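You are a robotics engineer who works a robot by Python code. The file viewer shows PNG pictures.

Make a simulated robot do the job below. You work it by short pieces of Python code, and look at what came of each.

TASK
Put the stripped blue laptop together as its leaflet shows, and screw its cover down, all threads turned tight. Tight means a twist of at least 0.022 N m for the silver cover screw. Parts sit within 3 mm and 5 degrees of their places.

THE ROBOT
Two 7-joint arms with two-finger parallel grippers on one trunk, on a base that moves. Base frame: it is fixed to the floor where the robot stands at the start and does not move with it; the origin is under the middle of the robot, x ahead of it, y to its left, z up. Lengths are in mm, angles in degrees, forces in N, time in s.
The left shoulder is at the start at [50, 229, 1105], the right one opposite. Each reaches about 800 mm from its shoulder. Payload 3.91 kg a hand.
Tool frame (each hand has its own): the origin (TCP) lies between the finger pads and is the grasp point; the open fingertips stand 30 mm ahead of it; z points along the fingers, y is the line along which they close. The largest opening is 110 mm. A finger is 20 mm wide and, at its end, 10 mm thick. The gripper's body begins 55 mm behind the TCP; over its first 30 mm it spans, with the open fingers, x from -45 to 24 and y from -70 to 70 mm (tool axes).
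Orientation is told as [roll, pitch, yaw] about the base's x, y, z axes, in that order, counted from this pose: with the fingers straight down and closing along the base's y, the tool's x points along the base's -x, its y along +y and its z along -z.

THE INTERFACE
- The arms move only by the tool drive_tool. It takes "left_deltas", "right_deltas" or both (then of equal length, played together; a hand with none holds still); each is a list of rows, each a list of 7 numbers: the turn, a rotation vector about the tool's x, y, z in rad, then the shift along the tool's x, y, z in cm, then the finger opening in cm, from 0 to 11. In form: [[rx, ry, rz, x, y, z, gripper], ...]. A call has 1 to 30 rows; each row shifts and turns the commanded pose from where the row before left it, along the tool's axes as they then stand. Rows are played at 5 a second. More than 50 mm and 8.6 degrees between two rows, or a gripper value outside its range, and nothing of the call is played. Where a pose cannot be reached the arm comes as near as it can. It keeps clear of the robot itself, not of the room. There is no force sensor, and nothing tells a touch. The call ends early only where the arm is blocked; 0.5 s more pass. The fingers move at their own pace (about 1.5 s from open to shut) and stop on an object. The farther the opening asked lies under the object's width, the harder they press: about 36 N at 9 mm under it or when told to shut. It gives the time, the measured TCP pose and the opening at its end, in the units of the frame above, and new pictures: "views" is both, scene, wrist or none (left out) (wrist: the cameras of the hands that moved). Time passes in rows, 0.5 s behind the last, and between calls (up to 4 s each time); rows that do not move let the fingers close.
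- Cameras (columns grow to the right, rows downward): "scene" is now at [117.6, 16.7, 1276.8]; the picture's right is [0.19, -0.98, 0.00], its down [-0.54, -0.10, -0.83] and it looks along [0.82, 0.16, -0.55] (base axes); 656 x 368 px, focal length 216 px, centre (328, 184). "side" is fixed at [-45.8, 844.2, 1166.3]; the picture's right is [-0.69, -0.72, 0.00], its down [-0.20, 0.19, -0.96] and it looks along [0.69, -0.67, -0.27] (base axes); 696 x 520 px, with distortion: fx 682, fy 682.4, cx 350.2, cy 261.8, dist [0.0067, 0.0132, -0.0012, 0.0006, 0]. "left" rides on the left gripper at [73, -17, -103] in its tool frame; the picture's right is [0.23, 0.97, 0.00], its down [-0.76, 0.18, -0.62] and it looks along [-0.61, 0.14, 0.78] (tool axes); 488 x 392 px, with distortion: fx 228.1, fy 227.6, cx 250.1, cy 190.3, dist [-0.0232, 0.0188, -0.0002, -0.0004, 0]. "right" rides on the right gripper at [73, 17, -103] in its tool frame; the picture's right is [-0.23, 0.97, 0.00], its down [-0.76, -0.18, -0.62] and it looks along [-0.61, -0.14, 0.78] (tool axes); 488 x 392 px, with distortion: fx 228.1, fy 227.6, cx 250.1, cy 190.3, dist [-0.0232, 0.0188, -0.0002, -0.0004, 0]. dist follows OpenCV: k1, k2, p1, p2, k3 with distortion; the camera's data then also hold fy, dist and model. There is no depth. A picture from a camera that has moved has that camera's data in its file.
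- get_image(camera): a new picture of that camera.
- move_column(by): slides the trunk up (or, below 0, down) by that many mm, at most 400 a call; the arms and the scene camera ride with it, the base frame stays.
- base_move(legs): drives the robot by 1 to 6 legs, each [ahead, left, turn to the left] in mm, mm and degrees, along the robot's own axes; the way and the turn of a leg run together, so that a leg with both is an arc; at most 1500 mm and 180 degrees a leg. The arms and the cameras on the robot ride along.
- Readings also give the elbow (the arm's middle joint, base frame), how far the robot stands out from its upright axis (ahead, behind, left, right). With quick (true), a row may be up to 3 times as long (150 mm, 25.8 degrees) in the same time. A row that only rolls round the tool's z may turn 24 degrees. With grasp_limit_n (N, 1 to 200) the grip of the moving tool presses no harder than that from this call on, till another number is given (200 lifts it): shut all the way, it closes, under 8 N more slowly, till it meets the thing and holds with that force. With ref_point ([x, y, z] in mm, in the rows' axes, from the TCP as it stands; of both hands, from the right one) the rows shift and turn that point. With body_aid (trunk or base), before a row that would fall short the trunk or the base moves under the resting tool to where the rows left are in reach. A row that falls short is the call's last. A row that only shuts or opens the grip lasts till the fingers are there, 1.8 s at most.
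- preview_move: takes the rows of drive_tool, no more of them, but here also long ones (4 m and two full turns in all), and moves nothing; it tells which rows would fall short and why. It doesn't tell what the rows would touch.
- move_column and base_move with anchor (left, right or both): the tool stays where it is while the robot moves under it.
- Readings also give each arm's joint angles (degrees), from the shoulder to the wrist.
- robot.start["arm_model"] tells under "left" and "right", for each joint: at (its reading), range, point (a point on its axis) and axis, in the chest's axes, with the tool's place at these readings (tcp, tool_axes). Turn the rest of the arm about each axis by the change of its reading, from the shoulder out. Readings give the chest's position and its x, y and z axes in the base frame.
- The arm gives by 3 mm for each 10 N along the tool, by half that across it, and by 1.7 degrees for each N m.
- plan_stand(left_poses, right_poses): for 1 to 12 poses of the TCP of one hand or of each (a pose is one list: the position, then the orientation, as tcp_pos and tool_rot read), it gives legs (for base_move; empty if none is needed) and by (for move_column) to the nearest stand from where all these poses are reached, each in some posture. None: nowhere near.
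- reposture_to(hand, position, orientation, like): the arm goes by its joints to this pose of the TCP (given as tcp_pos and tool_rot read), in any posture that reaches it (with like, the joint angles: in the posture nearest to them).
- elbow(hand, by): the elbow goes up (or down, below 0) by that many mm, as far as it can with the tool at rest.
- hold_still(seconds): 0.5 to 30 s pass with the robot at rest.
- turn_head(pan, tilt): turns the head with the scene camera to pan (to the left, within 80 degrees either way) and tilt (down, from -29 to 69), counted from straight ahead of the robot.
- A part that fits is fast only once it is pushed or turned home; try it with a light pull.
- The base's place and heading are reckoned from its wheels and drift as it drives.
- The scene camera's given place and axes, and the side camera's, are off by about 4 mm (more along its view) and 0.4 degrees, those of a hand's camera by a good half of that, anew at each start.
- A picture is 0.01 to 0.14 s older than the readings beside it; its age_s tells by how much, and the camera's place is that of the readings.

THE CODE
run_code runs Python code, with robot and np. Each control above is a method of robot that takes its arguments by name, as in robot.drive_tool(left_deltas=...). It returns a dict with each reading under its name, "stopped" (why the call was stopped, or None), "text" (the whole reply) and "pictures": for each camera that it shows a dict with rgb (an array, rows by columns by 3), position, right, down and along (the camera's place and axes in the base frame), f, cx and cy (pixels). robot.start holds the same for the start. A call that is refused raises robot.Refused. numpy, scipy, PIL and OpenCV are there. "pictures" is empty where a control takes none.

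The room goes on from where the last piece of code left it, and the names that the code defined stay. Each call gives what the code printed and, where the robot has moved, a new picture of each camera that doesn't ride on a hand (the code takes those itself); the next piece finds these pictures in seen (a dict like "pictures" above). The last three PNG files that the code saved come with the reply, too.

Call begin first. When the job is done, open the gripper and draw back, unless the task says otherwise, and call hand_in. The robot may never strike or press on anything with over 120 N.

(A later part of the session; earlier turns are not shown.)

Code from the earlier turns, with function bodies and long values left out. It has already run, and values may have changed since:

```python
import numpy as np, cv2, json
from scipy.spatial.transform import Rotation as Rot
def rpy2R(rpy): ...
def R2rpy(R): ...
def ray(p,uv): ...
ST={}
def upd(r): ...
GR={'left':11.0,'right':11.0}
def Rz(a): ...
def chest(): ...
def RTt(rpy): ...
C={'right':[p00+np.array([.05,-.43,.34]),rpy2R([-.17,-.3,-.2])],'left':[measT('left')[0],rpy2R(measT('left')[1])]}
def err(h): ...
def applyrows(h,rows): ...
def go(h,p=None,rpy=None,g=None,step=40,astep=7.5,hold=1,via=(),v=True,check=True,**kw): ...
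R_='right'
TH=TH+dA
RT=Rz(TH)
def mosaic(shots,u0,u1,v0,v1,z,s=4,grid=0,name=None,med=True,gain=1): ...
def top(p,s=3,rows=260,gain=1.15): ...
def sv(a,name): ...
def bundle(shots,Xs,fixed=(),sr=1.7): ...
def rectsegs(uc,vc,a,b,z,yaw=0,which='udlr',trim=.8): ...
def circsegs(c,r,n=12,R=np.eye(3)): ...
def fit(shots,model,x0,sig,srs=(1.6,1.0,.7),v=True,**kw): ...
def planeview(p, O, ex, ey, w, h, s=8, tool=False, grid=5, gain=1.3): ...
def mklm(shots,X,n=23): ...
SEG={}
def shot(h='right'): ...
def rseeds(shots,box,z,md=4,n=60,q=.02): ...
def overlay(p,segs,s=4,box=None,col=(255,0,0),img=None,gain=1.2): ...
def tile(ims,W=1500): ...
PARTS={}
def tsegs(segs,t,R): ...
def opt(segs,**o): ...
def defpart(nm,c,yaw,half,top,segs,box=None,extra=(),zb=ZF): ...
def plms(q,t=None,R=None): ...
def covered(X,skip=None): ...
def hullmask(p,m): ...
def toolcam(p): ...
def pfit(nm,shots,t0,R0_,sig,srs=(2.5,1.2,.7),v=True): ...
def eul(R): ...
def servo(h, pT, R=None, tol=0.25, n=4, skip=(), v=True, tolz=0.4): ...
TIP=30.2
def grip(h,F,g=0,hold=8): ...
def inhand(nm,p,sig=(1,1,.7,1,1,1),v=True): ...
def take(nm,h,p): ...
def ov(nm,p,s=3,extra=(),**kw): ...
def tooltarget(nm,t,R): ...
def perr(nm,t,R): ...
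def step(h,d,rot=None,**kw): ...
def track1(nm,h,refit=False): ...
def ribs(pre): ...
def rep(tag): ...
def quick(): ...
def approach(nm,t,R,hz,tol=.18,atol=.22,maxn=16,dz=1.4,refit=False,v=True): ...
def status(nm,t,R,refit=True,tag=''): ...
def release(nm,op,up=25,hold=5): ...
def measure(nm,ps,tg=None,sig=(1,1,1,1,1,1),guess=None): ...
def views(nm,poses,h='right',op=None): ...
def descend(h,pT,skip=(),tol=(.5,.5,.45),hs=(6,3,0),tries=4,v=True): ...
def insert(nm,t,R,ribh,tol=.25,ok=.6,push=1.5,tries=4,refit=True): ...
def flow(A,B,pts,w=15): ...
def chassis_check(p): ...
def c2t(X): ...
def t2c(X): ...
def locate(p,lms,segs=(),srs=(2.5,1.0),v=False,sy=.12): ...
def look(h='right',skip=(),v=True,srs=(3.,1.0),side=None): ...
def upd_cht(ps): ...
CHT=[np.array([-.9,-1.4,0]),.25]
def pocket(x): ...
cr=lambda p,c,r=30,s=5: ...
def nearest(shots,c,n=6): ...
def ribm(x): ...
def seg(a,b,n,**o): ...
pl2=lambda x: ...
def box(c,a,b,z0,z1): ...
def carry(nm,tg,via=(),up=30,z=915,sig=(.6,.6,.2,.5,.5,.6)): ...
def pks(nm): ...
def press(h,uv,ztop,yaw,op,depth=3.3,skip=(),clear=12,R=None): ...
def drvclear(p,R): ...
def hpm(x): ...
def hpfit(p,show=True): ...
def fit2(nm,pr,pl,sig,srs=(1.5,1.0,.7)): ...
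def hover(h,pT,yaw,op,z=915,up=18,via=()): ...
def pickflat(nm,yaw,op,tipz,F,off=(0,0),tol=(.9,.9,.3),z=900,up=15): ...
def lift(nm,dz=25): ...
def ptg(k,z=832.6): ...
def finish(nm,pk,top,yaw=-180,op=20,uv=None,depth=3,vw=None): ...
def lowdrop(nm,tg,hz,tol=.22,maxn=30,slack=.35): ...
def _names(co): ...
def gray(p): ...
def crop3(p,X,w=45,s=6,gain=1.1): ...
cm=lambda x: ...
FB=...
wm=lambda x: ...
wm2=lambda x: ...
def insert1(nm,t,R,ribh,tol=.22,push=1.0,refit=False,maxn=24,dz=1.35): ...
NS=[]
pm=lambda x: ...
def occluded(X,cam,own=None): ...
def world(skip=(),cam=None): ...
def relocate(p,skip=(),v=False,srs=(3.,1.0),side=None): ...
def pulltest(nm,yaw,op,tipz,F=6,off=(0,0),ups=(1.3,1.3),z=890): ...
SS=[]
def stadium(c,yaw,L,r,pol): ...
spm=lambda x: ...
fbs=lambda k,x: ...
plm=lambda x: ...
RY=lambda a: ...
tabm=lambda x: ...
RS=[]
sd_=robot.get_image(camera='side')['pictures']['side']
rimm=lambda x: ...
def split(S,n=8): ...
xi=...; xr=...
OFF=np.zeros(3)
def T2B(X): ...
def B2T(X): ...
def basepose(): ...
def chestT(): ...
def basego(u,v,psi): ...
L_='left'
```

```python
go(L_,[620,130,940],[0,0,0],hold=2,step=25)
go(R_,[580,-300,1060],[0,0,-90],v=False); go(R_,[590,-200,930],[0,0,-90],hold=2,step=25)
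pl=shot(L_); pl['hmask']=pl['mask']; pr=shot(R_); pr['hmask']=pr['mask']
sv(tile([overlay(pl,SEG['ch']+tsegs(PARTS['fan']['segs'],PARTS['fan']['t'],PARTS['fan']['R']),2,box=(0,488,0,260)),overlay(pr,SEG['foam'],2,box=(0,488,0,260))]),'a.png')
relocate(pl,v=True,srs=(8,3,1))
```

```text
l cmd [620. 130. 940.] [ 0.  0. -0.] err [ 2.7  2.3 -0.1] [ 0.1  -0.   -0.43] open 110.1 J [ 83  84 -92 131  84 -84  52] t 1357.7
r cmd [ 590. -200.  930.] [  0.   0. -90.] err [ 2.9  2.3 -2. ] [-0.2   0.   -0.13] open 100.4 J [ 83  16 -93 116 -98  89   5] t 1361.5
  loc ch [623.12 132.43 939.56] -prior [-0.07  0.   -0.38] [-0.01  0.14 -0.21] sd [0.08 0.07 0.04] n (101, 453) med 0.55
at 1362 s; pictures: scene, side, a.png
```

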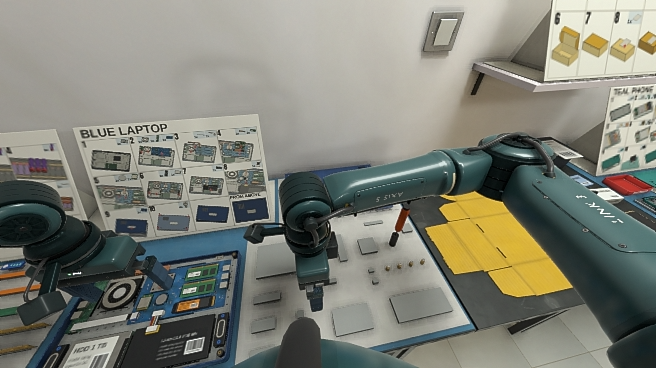

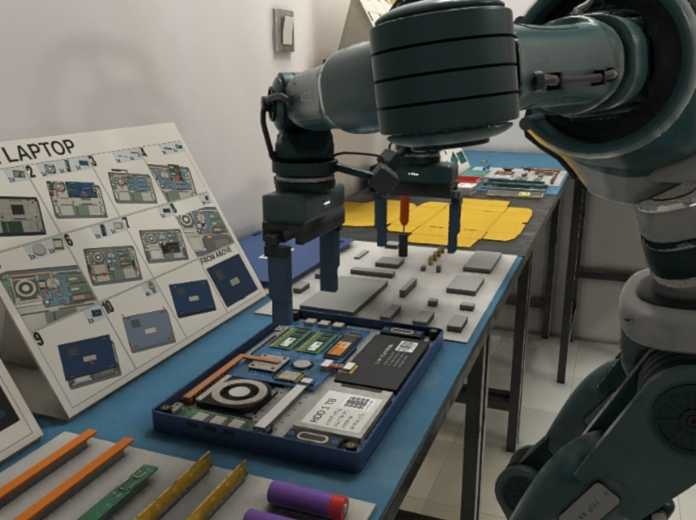

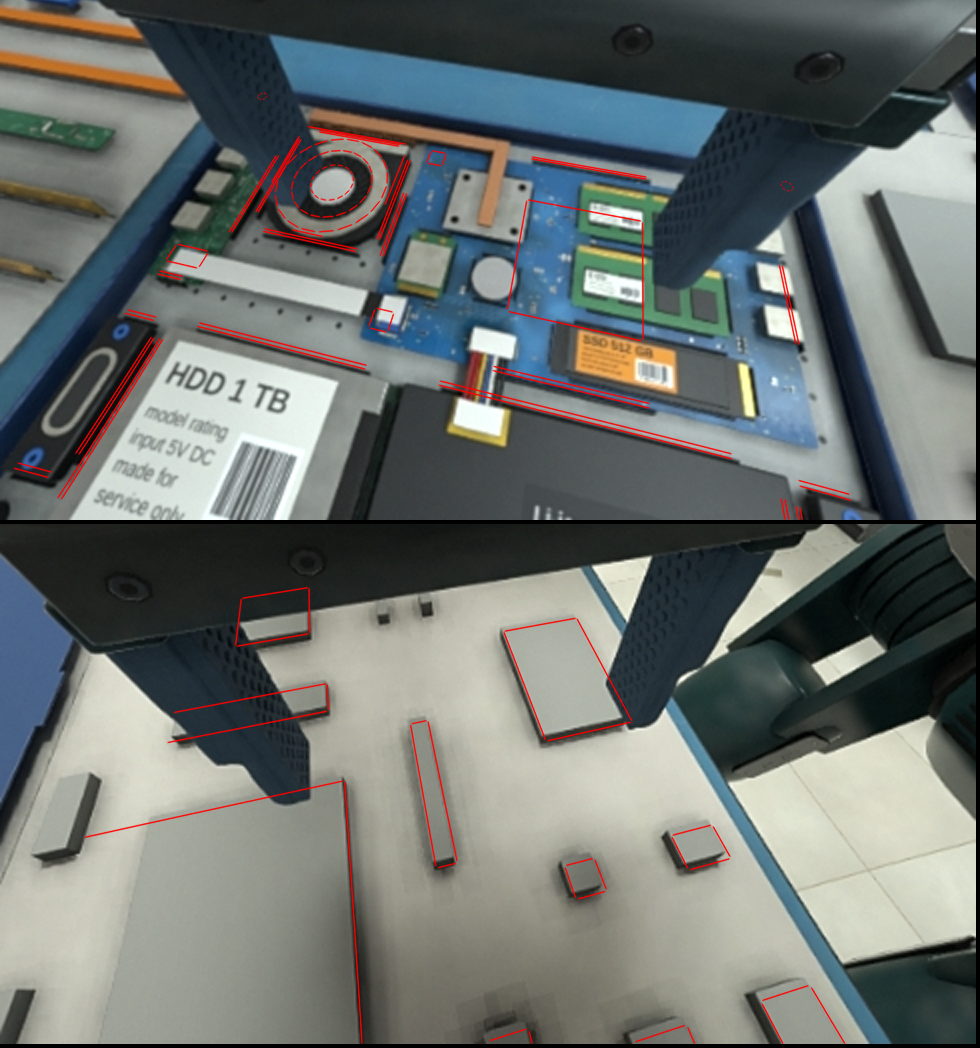

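```python
def register(ps,srs=(5,2,1),do=True):
    global TH,RT,OFF
    A=[];B=[];ya=[]
    for p in ps:
        relocate(p,srs=srs); w=c2t(p['tp']) if p['side']=='ch' else p['tp']; Rw=Rz(CHT[1])@p['tR'] if p['side']=='ch' else p['tR']
        A.append(p['tcp']); B.append(w); ya.append(eul(Rw@p['R'].T)[2]); print(' ',p['h'],p['side'],'vis-read',(w-p['tcp']).round(2),'read-cmd',(p['tcp']-p['cp']).round(2),'yaw %.2f'%ya[-1],p['n'],p['sd'].round(2),'med %.2f'%p['med'])
    A=np.array(A);B=np.array(B); a=A-A.mean(0); b=B-B.mean(0); S=(a[:,:2]**2).sum(); y1=np.degrees(np.arctan2((a[:,0]*b[:,1]-a[:,1]*b[:,0]).sum(),(a[:,:2]*b[:,:2]).sum()))
    w1=S/np.degrees(.7)**2; w2=len(ps)/.15**2; y=(y1*w1+np.mean(ya)*w2)/(w1+w2); t=B.mean(0)-Rz(y)@A.mean(0); t[2]=0
    print('  shift',(B-A).mean(0).round(2),'yaw %.2f (%.2f, %.2f)'%(y,y1,np.mean(ya)))
    if do:
        TH=TH-y; RT=Rz(TH); OFF=OFF-RT@t
        for h in (R_,L_):
            e=[p for p in ps if p['h']==h]; d=np.mean([p['tcp']-p['cp'] for p in e],0) if e else err(h)[0]; d[2]=0
            dy=np.mean([eul(p['R']@p['cR'].T)[2] for p in e]) if e else err(h)[1][2]
            C[h]=[Rz(y)@(C[h][0]+d)+t,Rz(y+dy)@C[h][1]]; print(h,[np.round(a_,2) for a_ in err(h)])
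print(np.allclose(RT,Rz(TH)))
FB['mb']=np.array([686.5,FB['mb'][1],41.8,FB['mb'][3],FB['mb'][4],FB['mb'][5]]); fbs=lambda k,x:opt(rectsegs(*x,which='dlr' if k in('io',) else 'udlr'),occ=False)
for p_ in SS: relocate(p_,skip=('sp1','sp2')) if False else None
FB['mb']=fit(SS,lambda x:fbs('mb',x),FB['mb'],[3,.3,3,.3,.05,.1],srs=(5,2,.8),v='mb'); SEG['foam']=[s for k in FB for s in fbs(k,FB[k])]
ps=[pl,pr]
for h,pp,y in [(R_,[600,-260,900],-135),(R_,[600,-200,900],-180),(R_,[680,-200,900],-90),(L_,[640,60,900],0),(L_,[600,180,900],0)]:
    go(h,pp,[0,0,y],hold=2,v=False); p_=shot(h); p_['hmask']=p_['mask']; ps.append(p_)
register(ps)
```

```text
True
mb [ 686.35 -148.6    42.     80.17  831.59    0.03] sd [0.03 0.05 0.02 0.05 0.04 0.02] n 401 med 0.06
  left ch vis-read [-1.26 -0.9  -0.34] read-cmd [ 2.99  2.28 -0.1 ] yaw -0.04 (101, 453) [0.08 0.07 0.04] med 0.55
  right mat vis-read [-3.18  0.84  0.41] read-cmd [ 2.93  2.32 -2.  ] yaw -0.06 (1, 102) [0.15 0.17 0.11] med 0.28
  right mat vis-read [-1.75  0.43 -0.37] read-cmd [ 1.96  2.62 -2.1 ] yaw -0.02 (1, 128) [0.09 0.1  0.1 ] med 0.26
  right mat vis-read [-1.12 -0.16 -0.47] read-cmd [ 2.2  1.8 -2.1] yaw -0.08 (1, 92) [0.11 0.15 0.18] med 0.37
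  right mat vis-read [-2.16  0.17  0.14] read-cmd [ 2.6   1.26 -2.3 ] yaw 0.02 (2, 109) [0.1  0.09 0.08] med 0.38
  left ch vis-read [-1.82 -1.12 -0.58] read-cmd [ 2.65  2.79 -0.4 ] yaw 0.06 (89, 446) [0.05 0.03 0.06] med 0.53
  left ch vis-read [-0.85  0.41  0.04] read-cmd [ 2.83  1.32 -0.5 ] yaw -0.06 (88, 371) [0.05 0.05 0.04] med 0.53
  shift [-1.73 -0.05 -0.17] yaw -0.06 (-0.14, -0.03)
right [array([ 0.31, -0.92, -1.9 ]), array([-0.4 ,  0.2 , -0.13])]
left [array([ 0.01, -0.81, -0.5 ]), array([ 0.1, -0. ,  0. ])]
at 1370 s; pictures: scene, side
```

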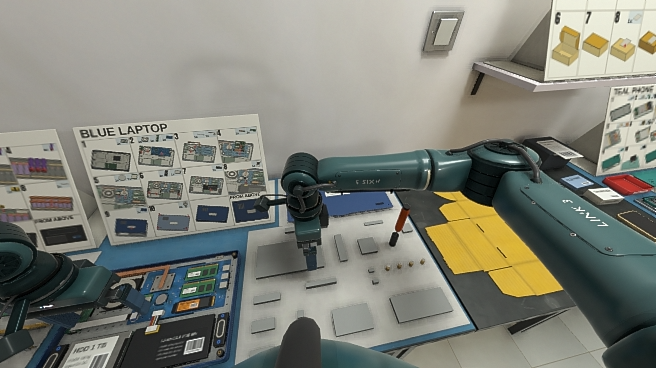

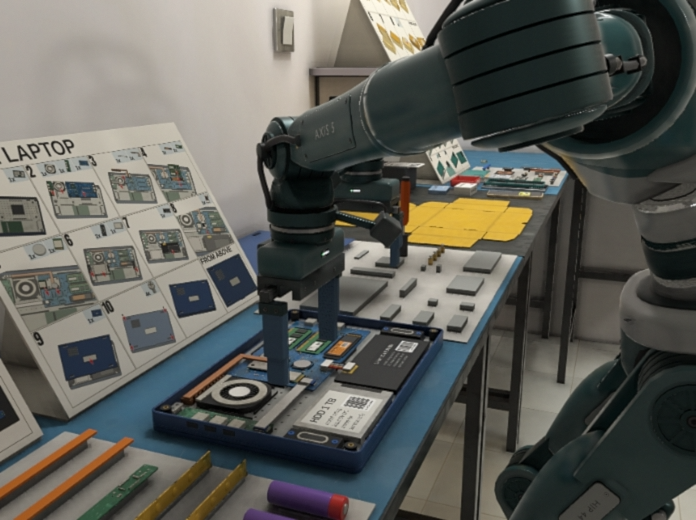

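```python
go(L_,[600,150,1000],[0,0,0],v=False)
VS=[]
def elb(h): return B2T(ST[h+'_elbow']).round(0)
for pp,rp in [([790,-240,895],[0,0,-90]),([790,-200,895],[0,0,-180]),([790,-310,890],[0,0,-180]),([795,-430,895],[0,0,-180]),([850,-430,915],[0,0,-180]),([850,-310,915],[0,0,-180]),([835,-230,915],[0,0,-180]),([840,-310,915],[0,0,-135]),([850,-330,900],[0,0,-90]),([830,-440,895],[0,0,-90]),([830,-310,900],[0,0,-45]),([800,-307,890],[0,0,0]),([860,-300,930],[0,-20,0]),([850,-220,930],[0,-20,0])]:
    try:
        go(R_,pp,rp,hold=2,v=False); p_=look(R_,v=False); VS.append(p_); print(pp,rp,'elbow',elb(R_),p_['n'],p_['sd'].round(2),(p_['tp']-p_['tcp']).round(1),(p_['tcp']-p_['cp']).round(1))
    except RuntimeError as ex: print(pp,rp,str(ex)[:150])
sv(mosaic(VS,750,1040,-500,-120,833.3,3.7,grid=20,gain=1.2),'a.png')
sv(tile([top(VS[i],1.5) for i in (2,3,-3,-2)]),'b.png')
```

```text
[790, -240, 895] [0, 0, -90] elbow [ 602. -470. 1123.] (1, 51) [0.11 0.11 0.23] [ 1.1  0.1 -0. ] [-1.2  0.  -1.9]
[790, -200, 895] [0, 0, -180] elbow [ 605. -433. 1110.] (2, 22) [0.22 0.19 0.32] [ 0.3 -0.2  0.9] [ 0.4  1.2 -2.4]
[790, -310, 890] [0, 0, -180] elbow [ 584. -522. 1109.] (14, 22) [0.09 0.15 0.08] [-0.5 -0.9  0.2] [ 2.3  0.6 -2.3]
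[795, -430, 895] [0, 0, -180] elbow [ 545. -592. 1118.] (13, 0) [0.22 0.12 0.54] [-1.3  0.6  1.1] [ 1.9 -1.7 -1.6]
[850, -430, 915] [0, 0, -180] elbow [ 577. -542. 1127.] (13, 0) [0.39 0.18 0.57] [ 0.4 -0.8 -0.1] [ 1.4  1.  -1.1]
[850, -310, 915] [0, 0, -180] elbow [ 598. -472. 1125.] (7, 0) [0.69 0.7  1.02] [0.3 0.8 0.8] [-0.2 -0.2 -3.3]
[835, -230, 915] [0, 0, -180] elbow [ 609. -423. 1124.] (1, 19) [0.41 0.32 0.56] [ 0.6 -0.4  0.1] [ 1.2 -0.8 -2.2]
[840, -310, 915] [0, 0, -135] elbow [ 598. -485. 1126.] (8, 29) [0.13 0.28 0.14] [ 1.  -0.3  1.2] [-0.4  1.8 -4.1]
[850, -330, 900] [0, 0, -90] elbow [ 599. -491. 1122.] (2, 33) [0.2  0.27 0.27] [-0.1 -0.3 -0. ] [ 0.1  0.8 -2.7]
[830, -440, 895] [0, 0, -90] elbow [ 562. -571. 1123.] (14, 7) [0.09 0.16 0.24] [ 0.2 -0.8 -0.4] [-1.1  1.6 -1.5]
[830, -310, 900] [0, 0, -45] elbow [ 596. -493. 1123.] (1, 13) [0.47 0.56 0.87] [-0.4 -1.3 -1.9] [-0.9  1.9 -1.2]
[800, -307, 890] [0, 0, 0] elbow [ 588. -515. 1122.] (15, 0) [0.11 0.14 0.09] [-1.  -0.2  0.2] [ 0.8  0.8 -2.2]
[860, -300, 930] [0, -20, 0] elbow [ 590. -515. 1140.] (9, 0) [0.35 0.62 0.77] [ 0.4 -0.8 -2. ] [ 1.6 -0.8 -1.8]
[850, -220, 930] [0, -20, 0] elbow [ 607. -458. 1136.] (1, 0) [0.4  0.71 1.3 ] [-1.1  0.6  0.3] [-0.   0.1 -2.3]
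at 1392 s; pictures: scene, side, a.png, b.png
```

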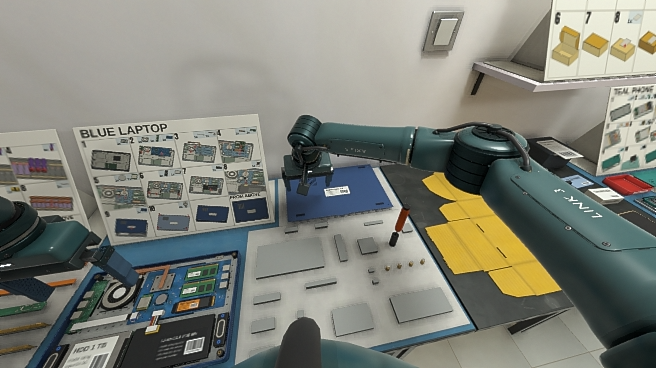

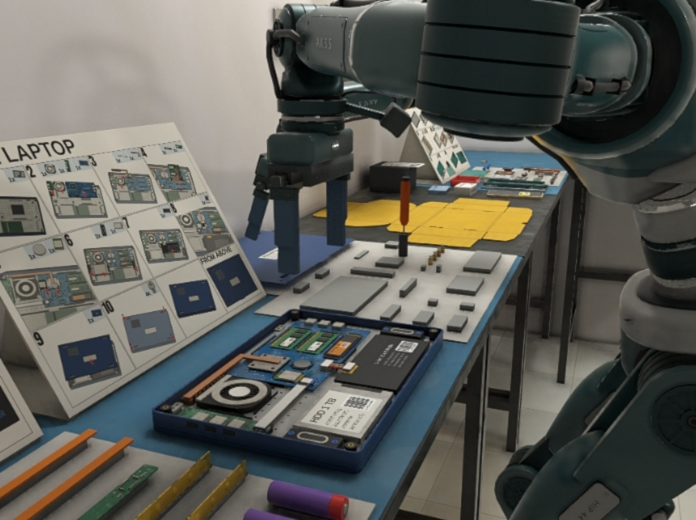

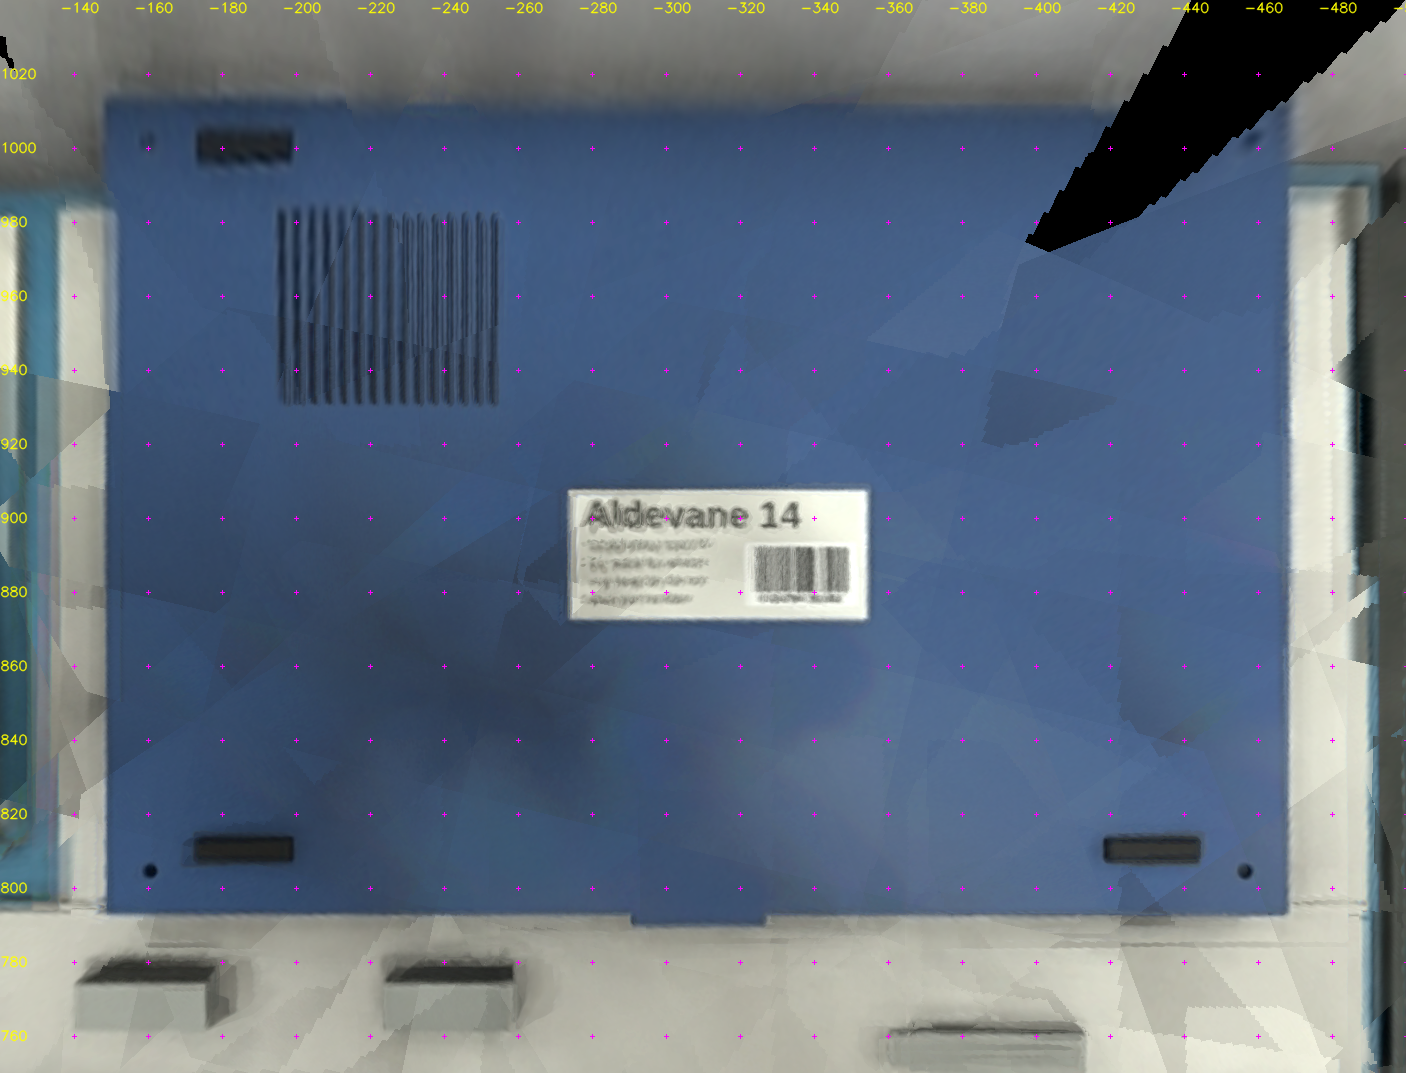

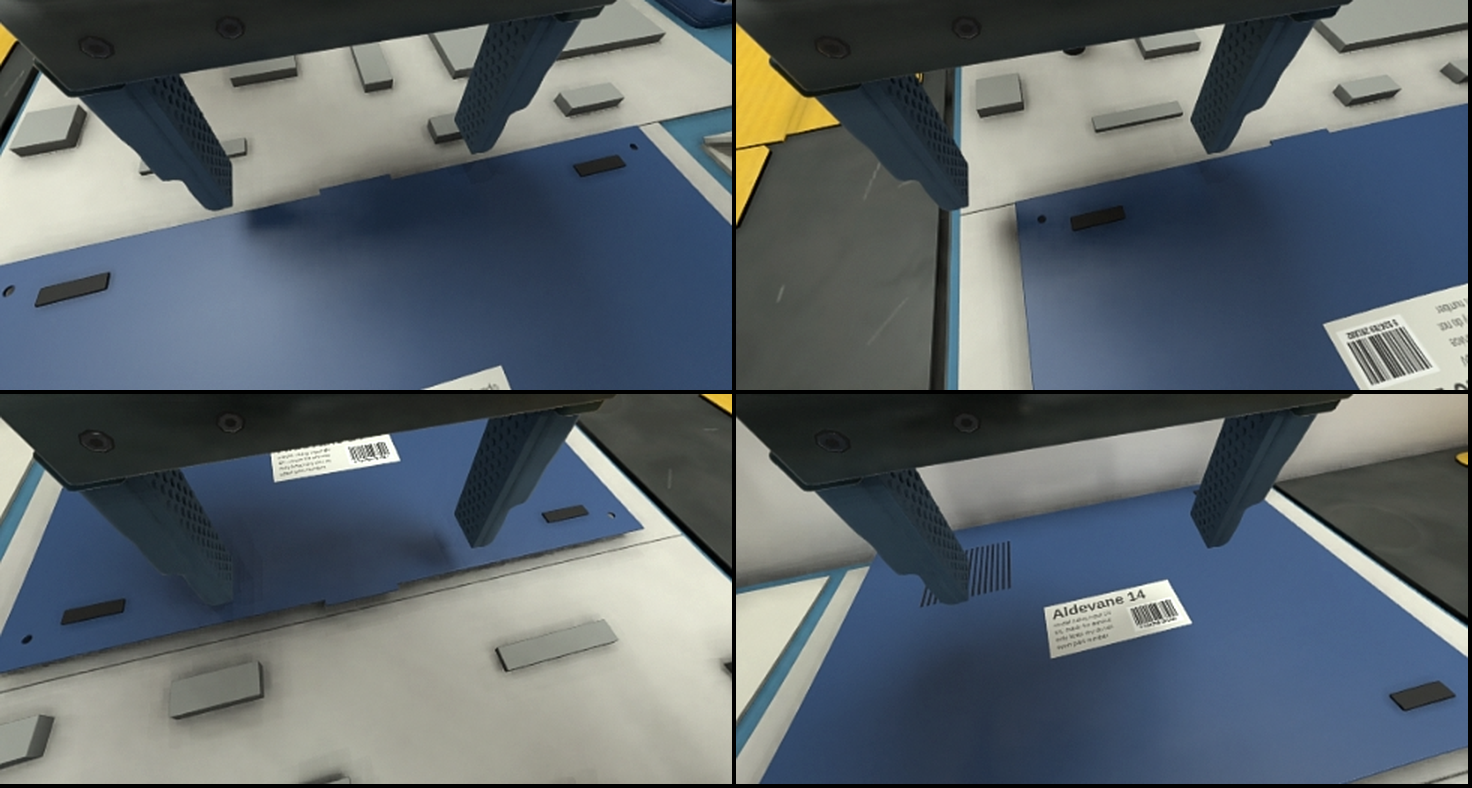

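```python
go(R_,[780,-260,960],[0,0,-60],v=False)
seedsC=rseeds(VS,(872,908,-354,-273),833.4,md=5,n=40)+[np.array([u_,v_,833.4]) for u_,v_ in [(804.7,-160.5),(804.7,-456.3),(793,-149),(793,-467.5),(792,-291),(792,-327)]]+[np.array([810.5,v_,834.5]) for v_ in(-174,-198,-419,-443)]+[np.array([u_,v_,833.4]) for u_ in(932,982) for v_ in(-196,-253)]
fixed=[i for i,p_ in enumerate(VS) if p_['sd'].max()<.25]; print(fixed)
XC=bundle(VS,seedsC,fixed=fixed,sr=2.2); XC=bundle(VS,list(XC),fixed=fixed,sr=1.2); print(np.round(np.percentile(XC[:,2],[10,50,90]),2))
xl=fit(VS,lambda x:split(opt(rectsegs(*x),pol=-1,occ=False),3),[890.3,-314,17.5,40.3,833.4,0],[1,1,1,1,1,.3],srs=(1.5,.8,.6),v='label')
cvm=lambda x:split(opt(rectsegs(x[0],x[1],x[2],x[3],x[4],x[5],'dlr'),pol=1),10)
xv=fit(VS,lambda x:cvm([x[0]+109.2,x[1],109.2,*x[2:]]),[793,-308.3,159.2,833.4,0],[1,1,1,.3,.3],srs=(1.5,.8,.6),v='outline')
HO=[fit(VS,lambda x:opt(cm(x),pol=1,occ=False),[804.7,v_,1.8,833.4],[1,1,.5,.2],srs=(1.2,.8,.5),v='hole') for v_ in(-160.5,-456.3)]
ims=[planeview(VS[11],[793,-280,837],[0,-1,0],[0,0,-1],56,18,s=14,grid=2,gain=1.6)]
sv(tile(ims+[crop3(VS[i],X,22,10,1.4) for i,X in[(1,[800,-157,833]),(3,[800,-460,833]),(9,[800,-460,833]),(11,[792,-291,833]),(11,[792,-327,833])]]),'a.png')
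```

```text
[0, 2, 9, 11]
pts 51 good 51 med err 0.07 per shot [4, 5, 7, 11, 48, 45, 25, 45, 41, 4, 24, 10, 41, 39]
pts 51 good 51 med err 0.07 per shot [4, 5, 7, 12, 48, 45, 26, 45, 41, 4, 24, 13, 42, 40]
[833.9  834.1  834.24]
label [ 889.96 -313.83   17.57   40.09  834.1    -0.  ] sd [0.01 0.02 0.01 0.02 0.03 0.03] n 489 med 0.04
outline [ 792.39 -308.67  159.98  833.3    -0.03] sd [0.02 0.02 0.03 0.04 0.01] n 822 med 0.13
hole [ 804.5  -160.81    1.74  833.57] sd [0.04 0.05 0.02 0.06] n 158 med 0.08
hole [ 804.52 -456.55    1.95  833.59] sd [0.04 0.04 0.02 0.07] n 132 med 0.12
at 1395 s; pictures: scene, side, a.png
```

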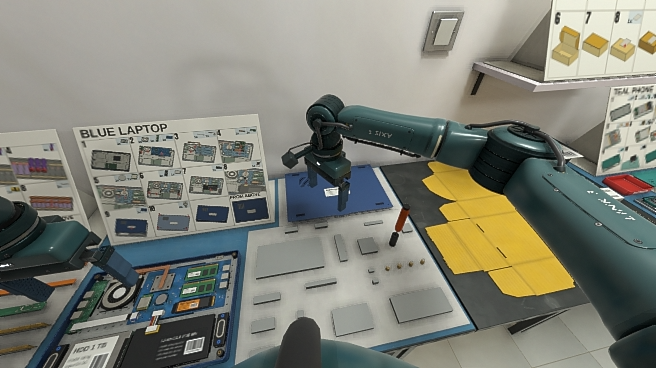

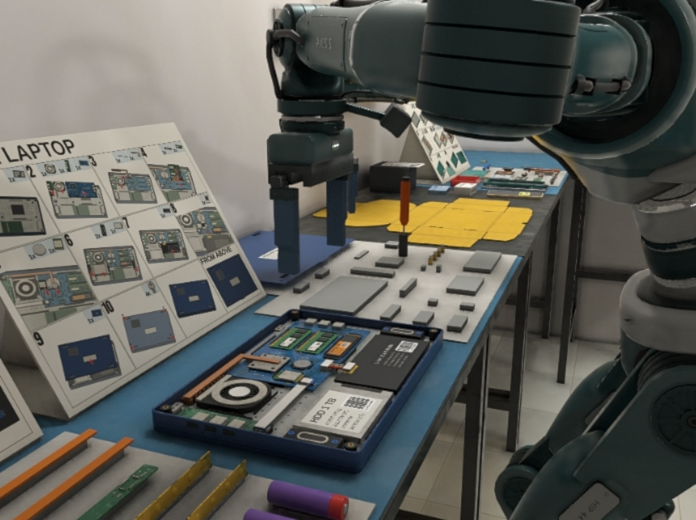

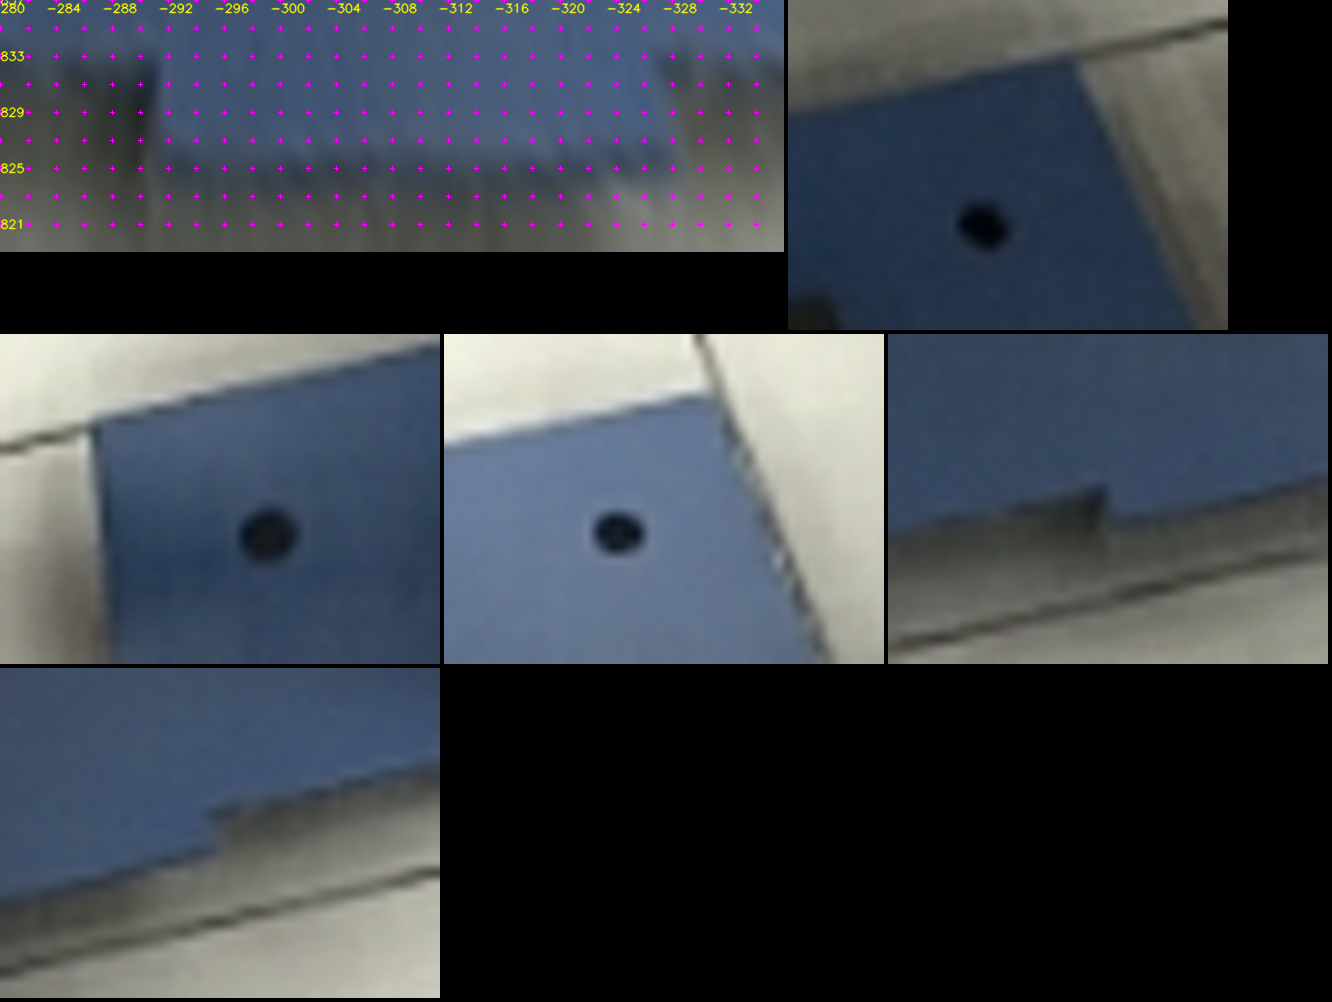

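```python
_t=np.array([902.42,-308.67,831.9]); _R=Rz(-.02)
_sg=split(opt(rectsegs(*xl),pol=-1,occ=False),3)+split(opt(rectsegs(902.42,-308.67,110,159.98,833.35,-.02,'lru'),pol=0),10)+[s for s in split(opt(rectsegs(902.42,-308.67,110,159.98,833.35,-.02,'d'),pol=0),16) if abs((s[0][1]+s[1][1])/2+308.67)>25]
for du in (-97.9,97.9):
    for dv in (-147.87,147.87): _sg+=opt(circsegs(_t+_R@[du,dv,1.65],1.8,8),pol=1,occ=False)
_l=[]
for X in XC:
    if abs(X[0]-902.4)<105 and abs(X[1]+308.67)<156:
        l=mklm(VS,X,21)
        if l: _l.append((_R.T@(X-_t),l[1],_R.T))
PARTS['cov']=dict(t=_t.copy(),R=_R.copy(),half=(110,160),top=1.6,lms=_l,segs=tsegs(_sg,-_R.T@_t,_R.T),held=None); print(len(_l))
measure('cov',VS,sig=(1,1,1,1,1,1)); PARTS['cov']['t']=_t.copy(); PARTS['cov']['R']=_R.copy()
go(R_,[720,-240,1030],[0,0,-60],v=False)
r=basego(300,-220,-3)
ps=[]
for h,pp,y in [(R_,[740,-280,940],-90),(R_,[680,-200,900],-90),(R_,[680,-220,900],-180),(R_,[800,-310,895],-90),(R_,[840,-330,900],-20),(L_,[640,60,910],0),(L_,[600,180,910],0)]:
    go(h,pp,[0,0,y],hold=2,v=False); p_=shot(h); p_['hmask']=p_['mask']; ps.append(p_)
register(ps)
```

```text
48
  pfit cov d [-0.01  0.02  0.06 -0.03 -0.08  0.01] sd [0.01 0.01 0.01 0.01 0.01 0.01] n 345 1957 med 0.34
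stopped None
base [ 297.7 -218.4    0. ] -3.09 chest [ 301.9 -218.7 1166.1] -3.05
right [ 747.8 -270.2 1030. ] [array([ 5.07, -0.55, -1.9 ]), array([-0.31, -0.08,  0.41])]
left [ 614.3  115.4 1000. ] [array([ 5.55, -0.41,  1.3 ]), array([ 0.1 , -0.1 ,  0.31])]
  right mat vis-read [-0.73  0.74 -1.45] read-cmd [ 5.72 -3.94 -0.5 ] yaw -0.01 (38, 132) [0.12 0.11 0.05] med 0.24
  right mat vis-read [1.21 0.8  0.59] read-cmd [ 2.44 -3.88 -2.3 ] yaw -0.04 (5, 106) [0.1  0.09 0.06] med 0.34
  right mat vis-read [0.19 0.84 0.01] read-cmd [ 3.25 -3.63 -2.6 ] yaw 0.09 (0, 131) [0.1  0.11 0.11] med 0.26
  right mat vis-read [-1.38  0.82 -0.36] read-cmd [ 5.   -0.86 -2.2 ] yaw -0.13 (29, 74) [0.1  0.1  0.12] med 0.28
  right mat vis-read [ 0.38 -1.21  0.66] read-cmd [ 3.36  0.37 -3.3 ] yaw -0.18 (43, 41) [0.13 0.11 0.11] med 0.31
  left ch vis-read [-0.48 -0.46  0.5 ] read-cmd [ 6.91 -1.5   0.6 ] yaw 0.00 (94, 475) [0.07 0.04 0.06] med 0.59
  left ch vis-read [0.62 0.48 0.27] read-cmd [ 5.32 -1.58  0.4 ] yaw -0.08 (88, 446) [0.05 0.05 0.04] med 0.53
  shift [-0.03  0.29  0.03] yaw -0.06 (-0.08, -0.05)
right [array([-1.35,  0.47, -2.  ]), array([-0.26, -0.12, -0.1 ])]
left [array([-0.8 , -0.04,  0.4 ]), array([-0.1, -0.2, -0. ])]
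at 1412 s; pictures: scene, side
```

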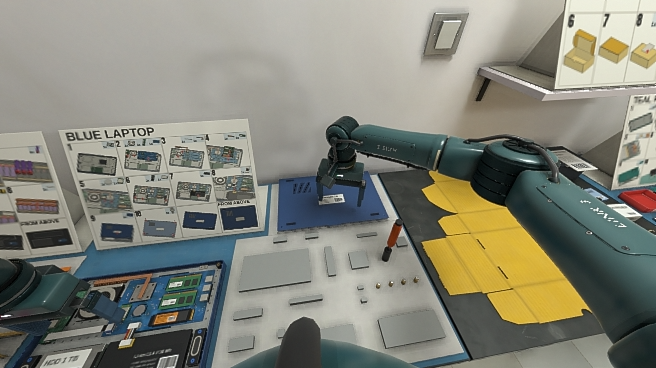

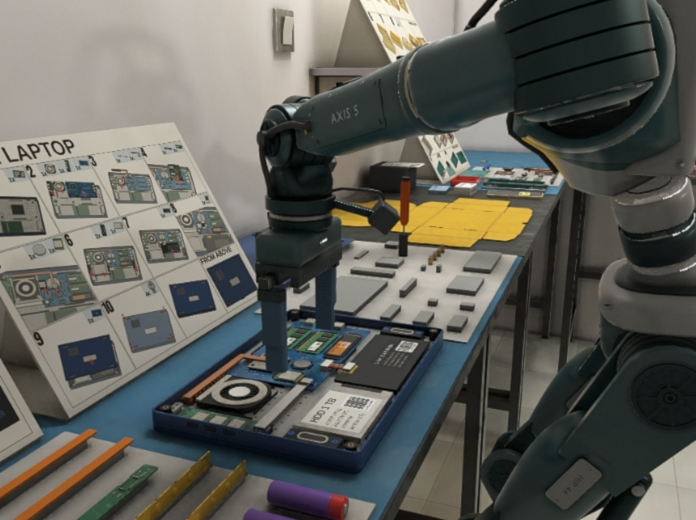

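```python
def rows_to(h,poses):
    p,R=C[h]; rows=[]
    for p1,R1 in poses:
        rows.append([*Rot.from_matrix(R.T@R1).as_rotvec().tolist(),*((R.T@(p1-p))/10).tolist(),float(GR[h])]); p,R=p1,R1
    return rows
def play2(rl,rr,check=True):
    while rl:
        a,b,rl,rr=rl[:30],rr[:30],rl[30:],rr[30:]
        if check:
            t=robot.preview_move(left_deltas=a,right_deltas=b)['text']
            if 'short' in t: raise RuntimeError(t)
        r=upd(robot.drive_tool(left_deltas=a,right_deltas=b)); applyrows(L_,a); applyrows(R_,b)
        if r['stopped'] or 'short' in r['text']: print('STOPPED',r['stopped'],r['text'][:400]); raise RuntimeError('stopped')
def go2(d,rot=(0,0,0),ctr=None,st=14,hold=2,check=True,v=True,dl=(0,0,0),dr=(0,0,0)):
    d=np.array(d,float); ctr=(C[L_][0]+C[R_][0])/2 if ctr is None else np.array(ctr,float); L=np.linalg.norm(d)
    n=max(1,int(np.ceil(L/st*1.3))) if L>st/2 else 1
    s=np.arange(1,n+1)/n
    if n>3: w=np.minimum(np.minimum(np.arange(1,n+1),np.arange(n,0,-1)),max(2,n//4)).astype(float); s=np.cumsum(w)/w.sum()
    rows={}
    for h,e in((L_,dl),(R_,dr)):
        p,R=C[h]; ps=[]
        for a in s: Q=Rot.from_rotvec(np.radians(rot)*a).as_matrix(); ps.append((ctr+Q@(p-ctr)+(d+e)*a,Q@R))
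        rows[h]=rows_to(h,ps+[ps[-1]]*hold)
    play2(rows[L_],rows[R_],check)
    if v: rep2()
def rep2():
    el,al=err(L_); er,ar=err(R_); print('mid',((C[L_][0]+C[R_][0])/2).round(1),'L',el.round(1),al.round(1),'R',er.round(1),ar.round(1),'L-R',(el-er).round(1),'op',ST['left_opening'],ST['right_opening'],'t',ST['time'])
ROLL={R_:4.5,L_:-5.5}
def handpose(h,t,R,xg=-6,gap=0,dep=2.4,op=110):
    s=1 if h==L_ else -1; Rt=R@rpy2R([ROLL[h],0,0]); return t+R@[xg,s*(160+gap),-dep]-Rt@[0,s*op/2,TIP],Rt
q=PARTS['cov']; up=np.array([0,0,30.])
pR,RR=handpose(R_,q['t'],q['R'],gap=1.); pL,RL=handpose(L_,q['t'],q['R'],gap=3.)
print(pR,pL)
go(R_,pR+up,RR,g=110,via=[([850,-400,930],[0,0,0])],step=20,hold=2,grasp_limit_n=200); print(elb(R_))
go(L_,pL+up,RL,g=110,via=[([620,120,1010],None),([740,-200,1010],None),([850,-205,960],RL)],step=20,hold=2); print(elb(L_))
sv(tile([top(shot(h),1.5,rows=392) for h in (L_,R_)]),'a.png')
```

```text
[ 896.38 -417.21  863.92] [ 896.46 -197.52  864.83]
r cmd [ 896.4 -417.2  893.9] [ 4.5  0.  -0. ] err [-0.4  1.  -0.5] [-0.4  -0.1   0.17] open 109.9 J [  80   21  -88   53  -93   82 -151] t 1413.7
[ 625. -558. 1117.]
l cmd [ 896.5 -197.5  894.8] [-5.5  0.  -0. ] err [-3.  -2.4  1. ] [ 0.2  -0.   -0.43] open 110.1 J [ 78   8 -83  50  81 -83  44] t 1418.4
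[ 664.   14. 1110.]
at 1418 s; pictures: scene, side, a.png
```

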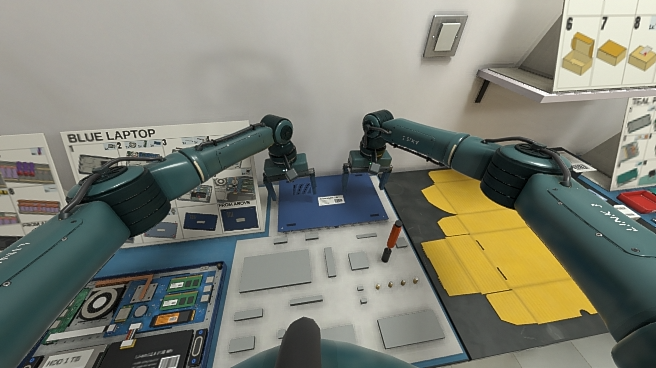

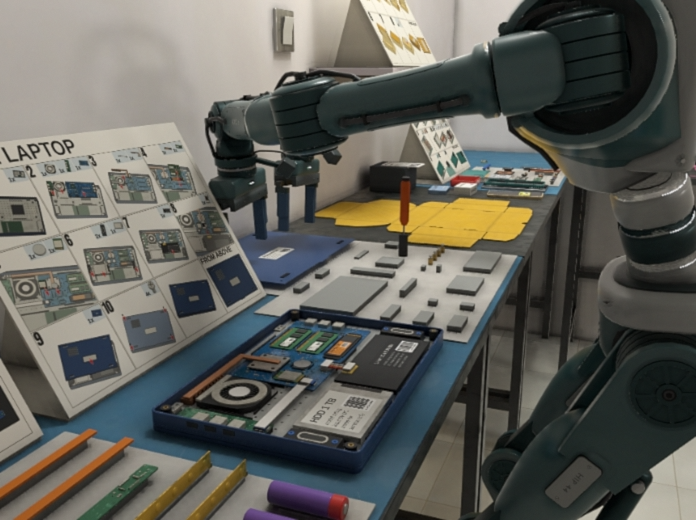

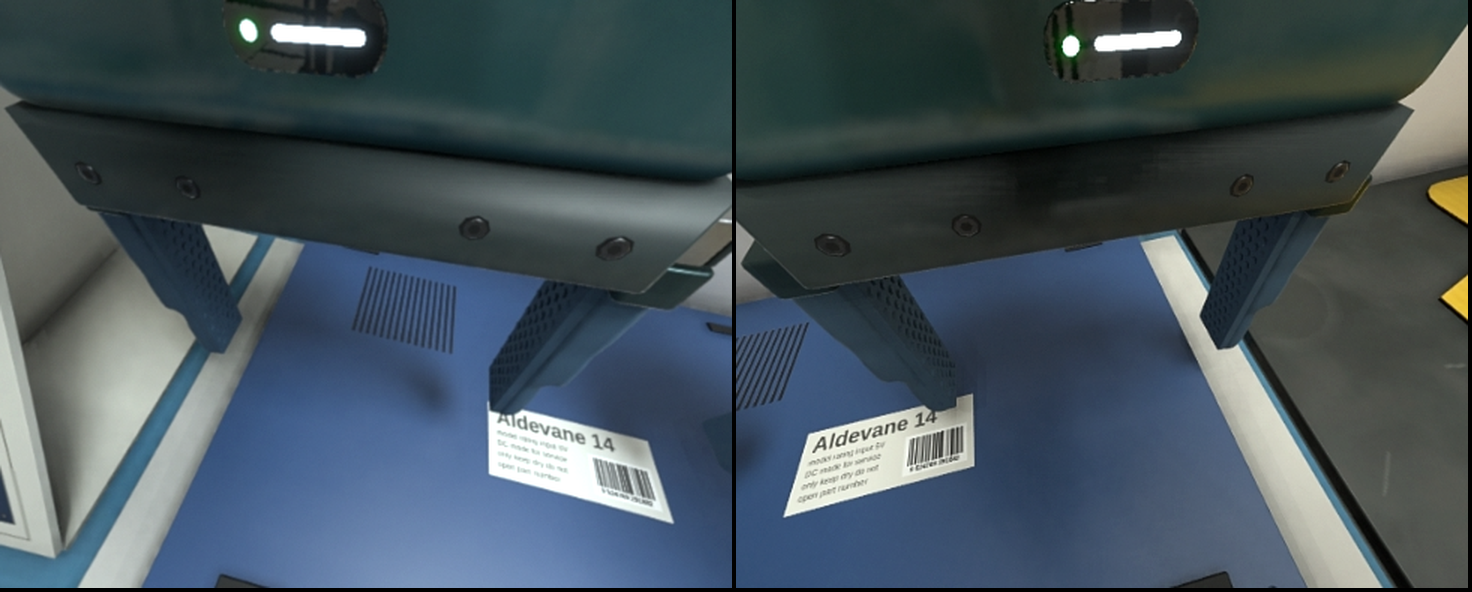

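```python
DRY=[]
def rec(): DRY.append({h:(C[h][0].copy(),*err(h)) for h in (L_,R_)})
path=[(0,0,60),(0,0,78),(-90,0,0),(-90,0,0),(-40,110,0),(-40,110,0),(-30,110,-40),(0,112,-60)]
rec()
for d in path: go2(d,st=20); rec()
print(ST['left_joint angles'],ST['right_joint angles'],elb(L_),elb(R_))
sv(tile([top(shot(h),1.5,rows=300) for h in (L_,R_)]),'a.png')
```

```text
mid [ 896.4 -307.4  954.4] L [-2.6 -2.1  2.5] [ 0.2 -0.1 -0.3] R [ 0.5  0.1 -1.3] [-0.4 -0.1  0.2] L-R [-3.1 -2.2  3.8] op 110.1 109.9 t 1419.7
mid [ 896.4 -307.4 1032.4] L [-3.2 -0.3  1.2] [ 0.2 -0.  -0.3] R [ 0.6  1.6 -0.1] [-0.4 -0.2  0.2] L-R [-3.7 -1.9  1.3] op 110.1 109.9 t 1421.5
mid [ 806.4 -307.4 1032.4] L [-1.5 -0.8  1.7] [ 0.2 -0.  -0.3] R [-0.2  0.  -1.3] [-0.4 -0.2 -0. ] L-R [-1.3 -0.8  3. ] op 110.1 109.9 t 1423.3
mid [ 716.4 -307.4 1032.4] L [-2.  -0.9  3.7] [ 0.2 -0.1 -0.3] R [-0.7  1.3 -2.3] [-0.5 -0.1  0.2] L-R [-1.3 -2.3  6. ] op 110.1 109.9 t 1425.0
mid [ 676.4 -197.4 1032.4] L [-0.9 -1.5  0.5] [ 0.1 -0.  -0.3] R [ 0.7  3.3 -1.9] [-0.5 -0.2  0.2] L-R [-1.7 -4.7  2.4] op 110.1 109.9 t 1427.1
mid [ 636.4  -87.4 1032.4] L [-1.5 -1.   2.9] [ 0.1 -0.1 -0.3] R [-1.   2.6 -1.7] [-0.5 -0.2  0.2] L-R [-0.5 -3.6  4.6] op 110.1 109.9 t 1429.2
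mid [606.4  22.6 992.4] L [-1.3 -2.2  1.3] [ 0.1 -0.  -0.3] R [ 0.2  1.9 -2.4] [-0.5 -0.1  0.2] L-R [-1.6 -4.1  3.7] op 110.1 109.9 t 1431.4
Traceback (most recent call last):
  File "code171", line 5, in <module>
    for d in path: go2(d,st=20); rec()
                   ~~~^^^^^^^^^
  File "code170", line 24, in go2
    play2(rows[L_],rows[R_],check)
    ~~~~~^^^^^^^^^^^^^^^^^^^^^^^^^
  File "code170", line 11, in play2
    if 'short' in t: raise RuntimeError(t)
                     ^^^^^^^^^^^^^^^^^^^^^
RuntimeError: right hand would fall short: row 7, 8, 9 (row 7: joint 2 at its end (1 is at the shoulder); short by 16.0 mm and 0.0 degrees; no clear posture reaches the last pose from here; it does with the base 71.0 mm ahead and 71.0 to the left; it does with the tool turned by [14.0, 6.0, 0.0] degrees about the base axes; with body_aid the robot looks for a place from which the rows are in reach)
at 1431 s; pictures: scene, side
```

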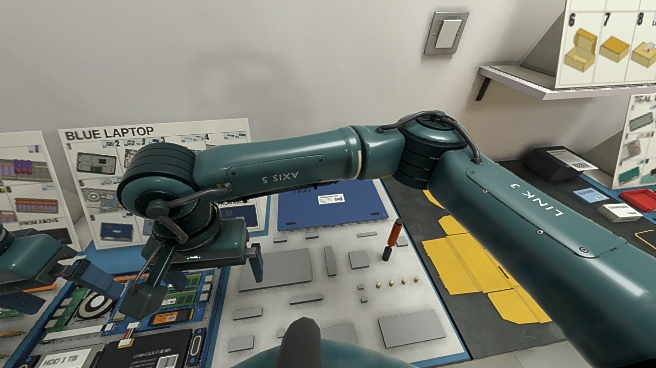

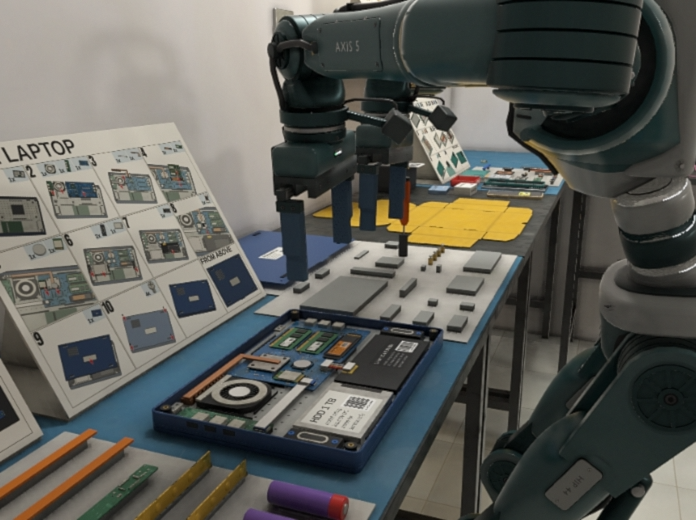

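```python
for h in (L_,R_):
    P=np.array([d_[h][0] for d_ in DRY]); E=np.array([d_[h][1] for d_ in DRY]); print(h,'mean err',E.mean(0).round(2),'rot',np.mean([d_[h][2] for d_ in DRY],0).round(2))
go(R_,[600,-120,960],[4.5,0,0],v=False)
LSs=[]
for pp,rp in [([606,245,930],[-5.5,0,0]),([606,245,890],[-5.5,0,0]),([606,280,890],[-5.5,0,0]),([650,280,890],[0,0,0]),([570,280,890],[0,0,0]),([620,290,890],[0,0,35]),([606,270,940],[0,0,0])]:
    go(L_,pp,rp,hold=2,v=False); p_=shot(L_); p_['hmask']=p_['mask']; relocate(p_,side='ch',srs=(5,2,1),v=True); LSs.append(p_)
go(L_,[606,245,990],[-5.5,0,0],v=False)
RSs=[]
for pp,rp in [([606,-30,930],[4.5,0,0]),([606,-25,890],[4.5,0,0]),([650,-30,890],[0,0,0]),([590,-40,890],[0,0,0])]:
    try:
        go(R_,pp,rp,hold=2,v=False); p_=shot(R_); p_['hmask']=p_['mask']; relocate(p_,side='mat',srs=(4,2,1),v=True); a_=(p_['tp'].copy(),p_['tR'].copy()); relocate(p_,side='ch',srs=(4,2,1),v=True); RSs.append(p_)
        print('   mat - c2t(ch)',(a_[0]-c2t(p_['tp'])).round(2),eul(a_[1]@(Rz(CHT[1])@p_['tR']).T).round(2))
    except RuntimeError as ex: print(pp,str(ex)[:120])
sv(tile([top(LSs[1],1.5),top(RSs[1],1.5)]),'a.png')
sv(mosaic(LSs+RS[11:21],470,760,290,480,826,4,grid=20),'b.png')
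```

```text
left mean err [-2.01 -1.4   1.82] rot [ 0.16 -0.04 -0.35]
right mean err [-0.05  1.51 -1.41] rot [-0.45 -0.16  0.14]
  loc ch [608.9  244.36 932.54] -prior [ 0.59 -1.17  0.62] [ 0.01  0.05 -0.06] sd [0.07 0.05 0.07] n (109, 437) med 0.54
  loc ch [609.2  243.17 891.57] -prior [ 0.79 -2.44  0.31] [ 0.01  0.15 -0.03] sd [0.05 0.03 0.06] n (78, 305) med 0.50
  loc ch [609.28 279.47 891.57] -prior [ 0.65 -1.29 -0.11] [0.06 0.06 0.02] sd [0.06 0.04 0.09] n (50, 249) med 0.44
  loc ch [652.17 279.27 892.78] -prior [-0.09 -1.31  0.8 ] [0.05 0.05 0.03] sd [0.08 0.06 0.1 ] n (38, 291) med 0.47
  loc ch [572.1  279.44 891.59] -prior [ 0.25 -1.73  0.27] [0.2  0.07 0.03] sd [0.07 0.05 0.1 ] n (42, 150) med 0.43
  loc ch [623.18 290.25 893.03] -prior [ 0.85 -0.79  0.99] [-0.01  0.14 -0.05] sd [0.07 0.09 0.12] n (33, 207) med 0.53
  loc ch [607.82 269.67 943.13] -prior [ 0.29 -0.95  1.03] [-0.01 -0.08 -0.19] sd [0.09 0.06 0.1 ] n (73, 381) med 0.53
  loc mat [606.67 -29.03 928.13] -prior [-0.48  0.97 -0.31] [-0.09  0.13  0.1 ] sd [0.19 0.14 0.32] n (0, 99) med 0.47
  loc ch [607.21 -27.87 927.66] -prior [-0.81  1.02 -0.78] [-0.21  0.04  0.09] sd [0.09 0.06 0.11] n (67, 302) med 0.50
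   mat - c2t(ch) [ 0.33 -0.05  0.47] [0.12 0.09 0.02]
  loc mat [605.07 -23.27 887.1 ] -prior [-0.77  0.66 -1.46] [-0.09  0.16  0.09] sd [0.15 0.14 0.32] n (0, 73) med 0.53
  loc ch [605.62 -22.24 886.69] -prior [-1.1   0.57 -1.87] [-0.18  0.06  0.09] sd [0.07 0.05 0.11] n (43, 198) med 0.56
   mat - c2t(ch) [0.34 0.09 0.41] [ 0.09  0.09 -0.  ]
  loc mat [649.3  -30.22 887.22] -prior [-0.25  0.17 -1.88] [-0.2   0.13  0.09] sd [0.15 0.12 0.23] n (0, 97) med 0.38
  loc ch [649.87 -29.38 887.77] -prior [-0.55  0.04 -1.33] [-0.1   0.17  0.11] sd [0.08 0.06 0.11] n (49, 156) med 0.47
   mat - c2t(ch) [ 0.3   0.13 -0.55] [-0.1  -0.04 -0.02]
  loc mat [590.53 -39.64 886.38] -prior [-0.43  0.55 -1.64] [-0.08  0.17  0.08] sd [0.13 0.13 0.21] n (0, 87) med 0.30
  loc ch [590.95 -38.41 886.56] -prior [-0.85  0.6  -1.46] [-0.05  0.06  0.1 ] sd [0.08 0.06 0.13] n (37, 99) med 0.50
   mat - c2t(ch) [ 0.42 -0.06 -0.18] [-0.02  0.12 -0.02]
at 1445 s; pictures: scene, side, a.png, b.png
```

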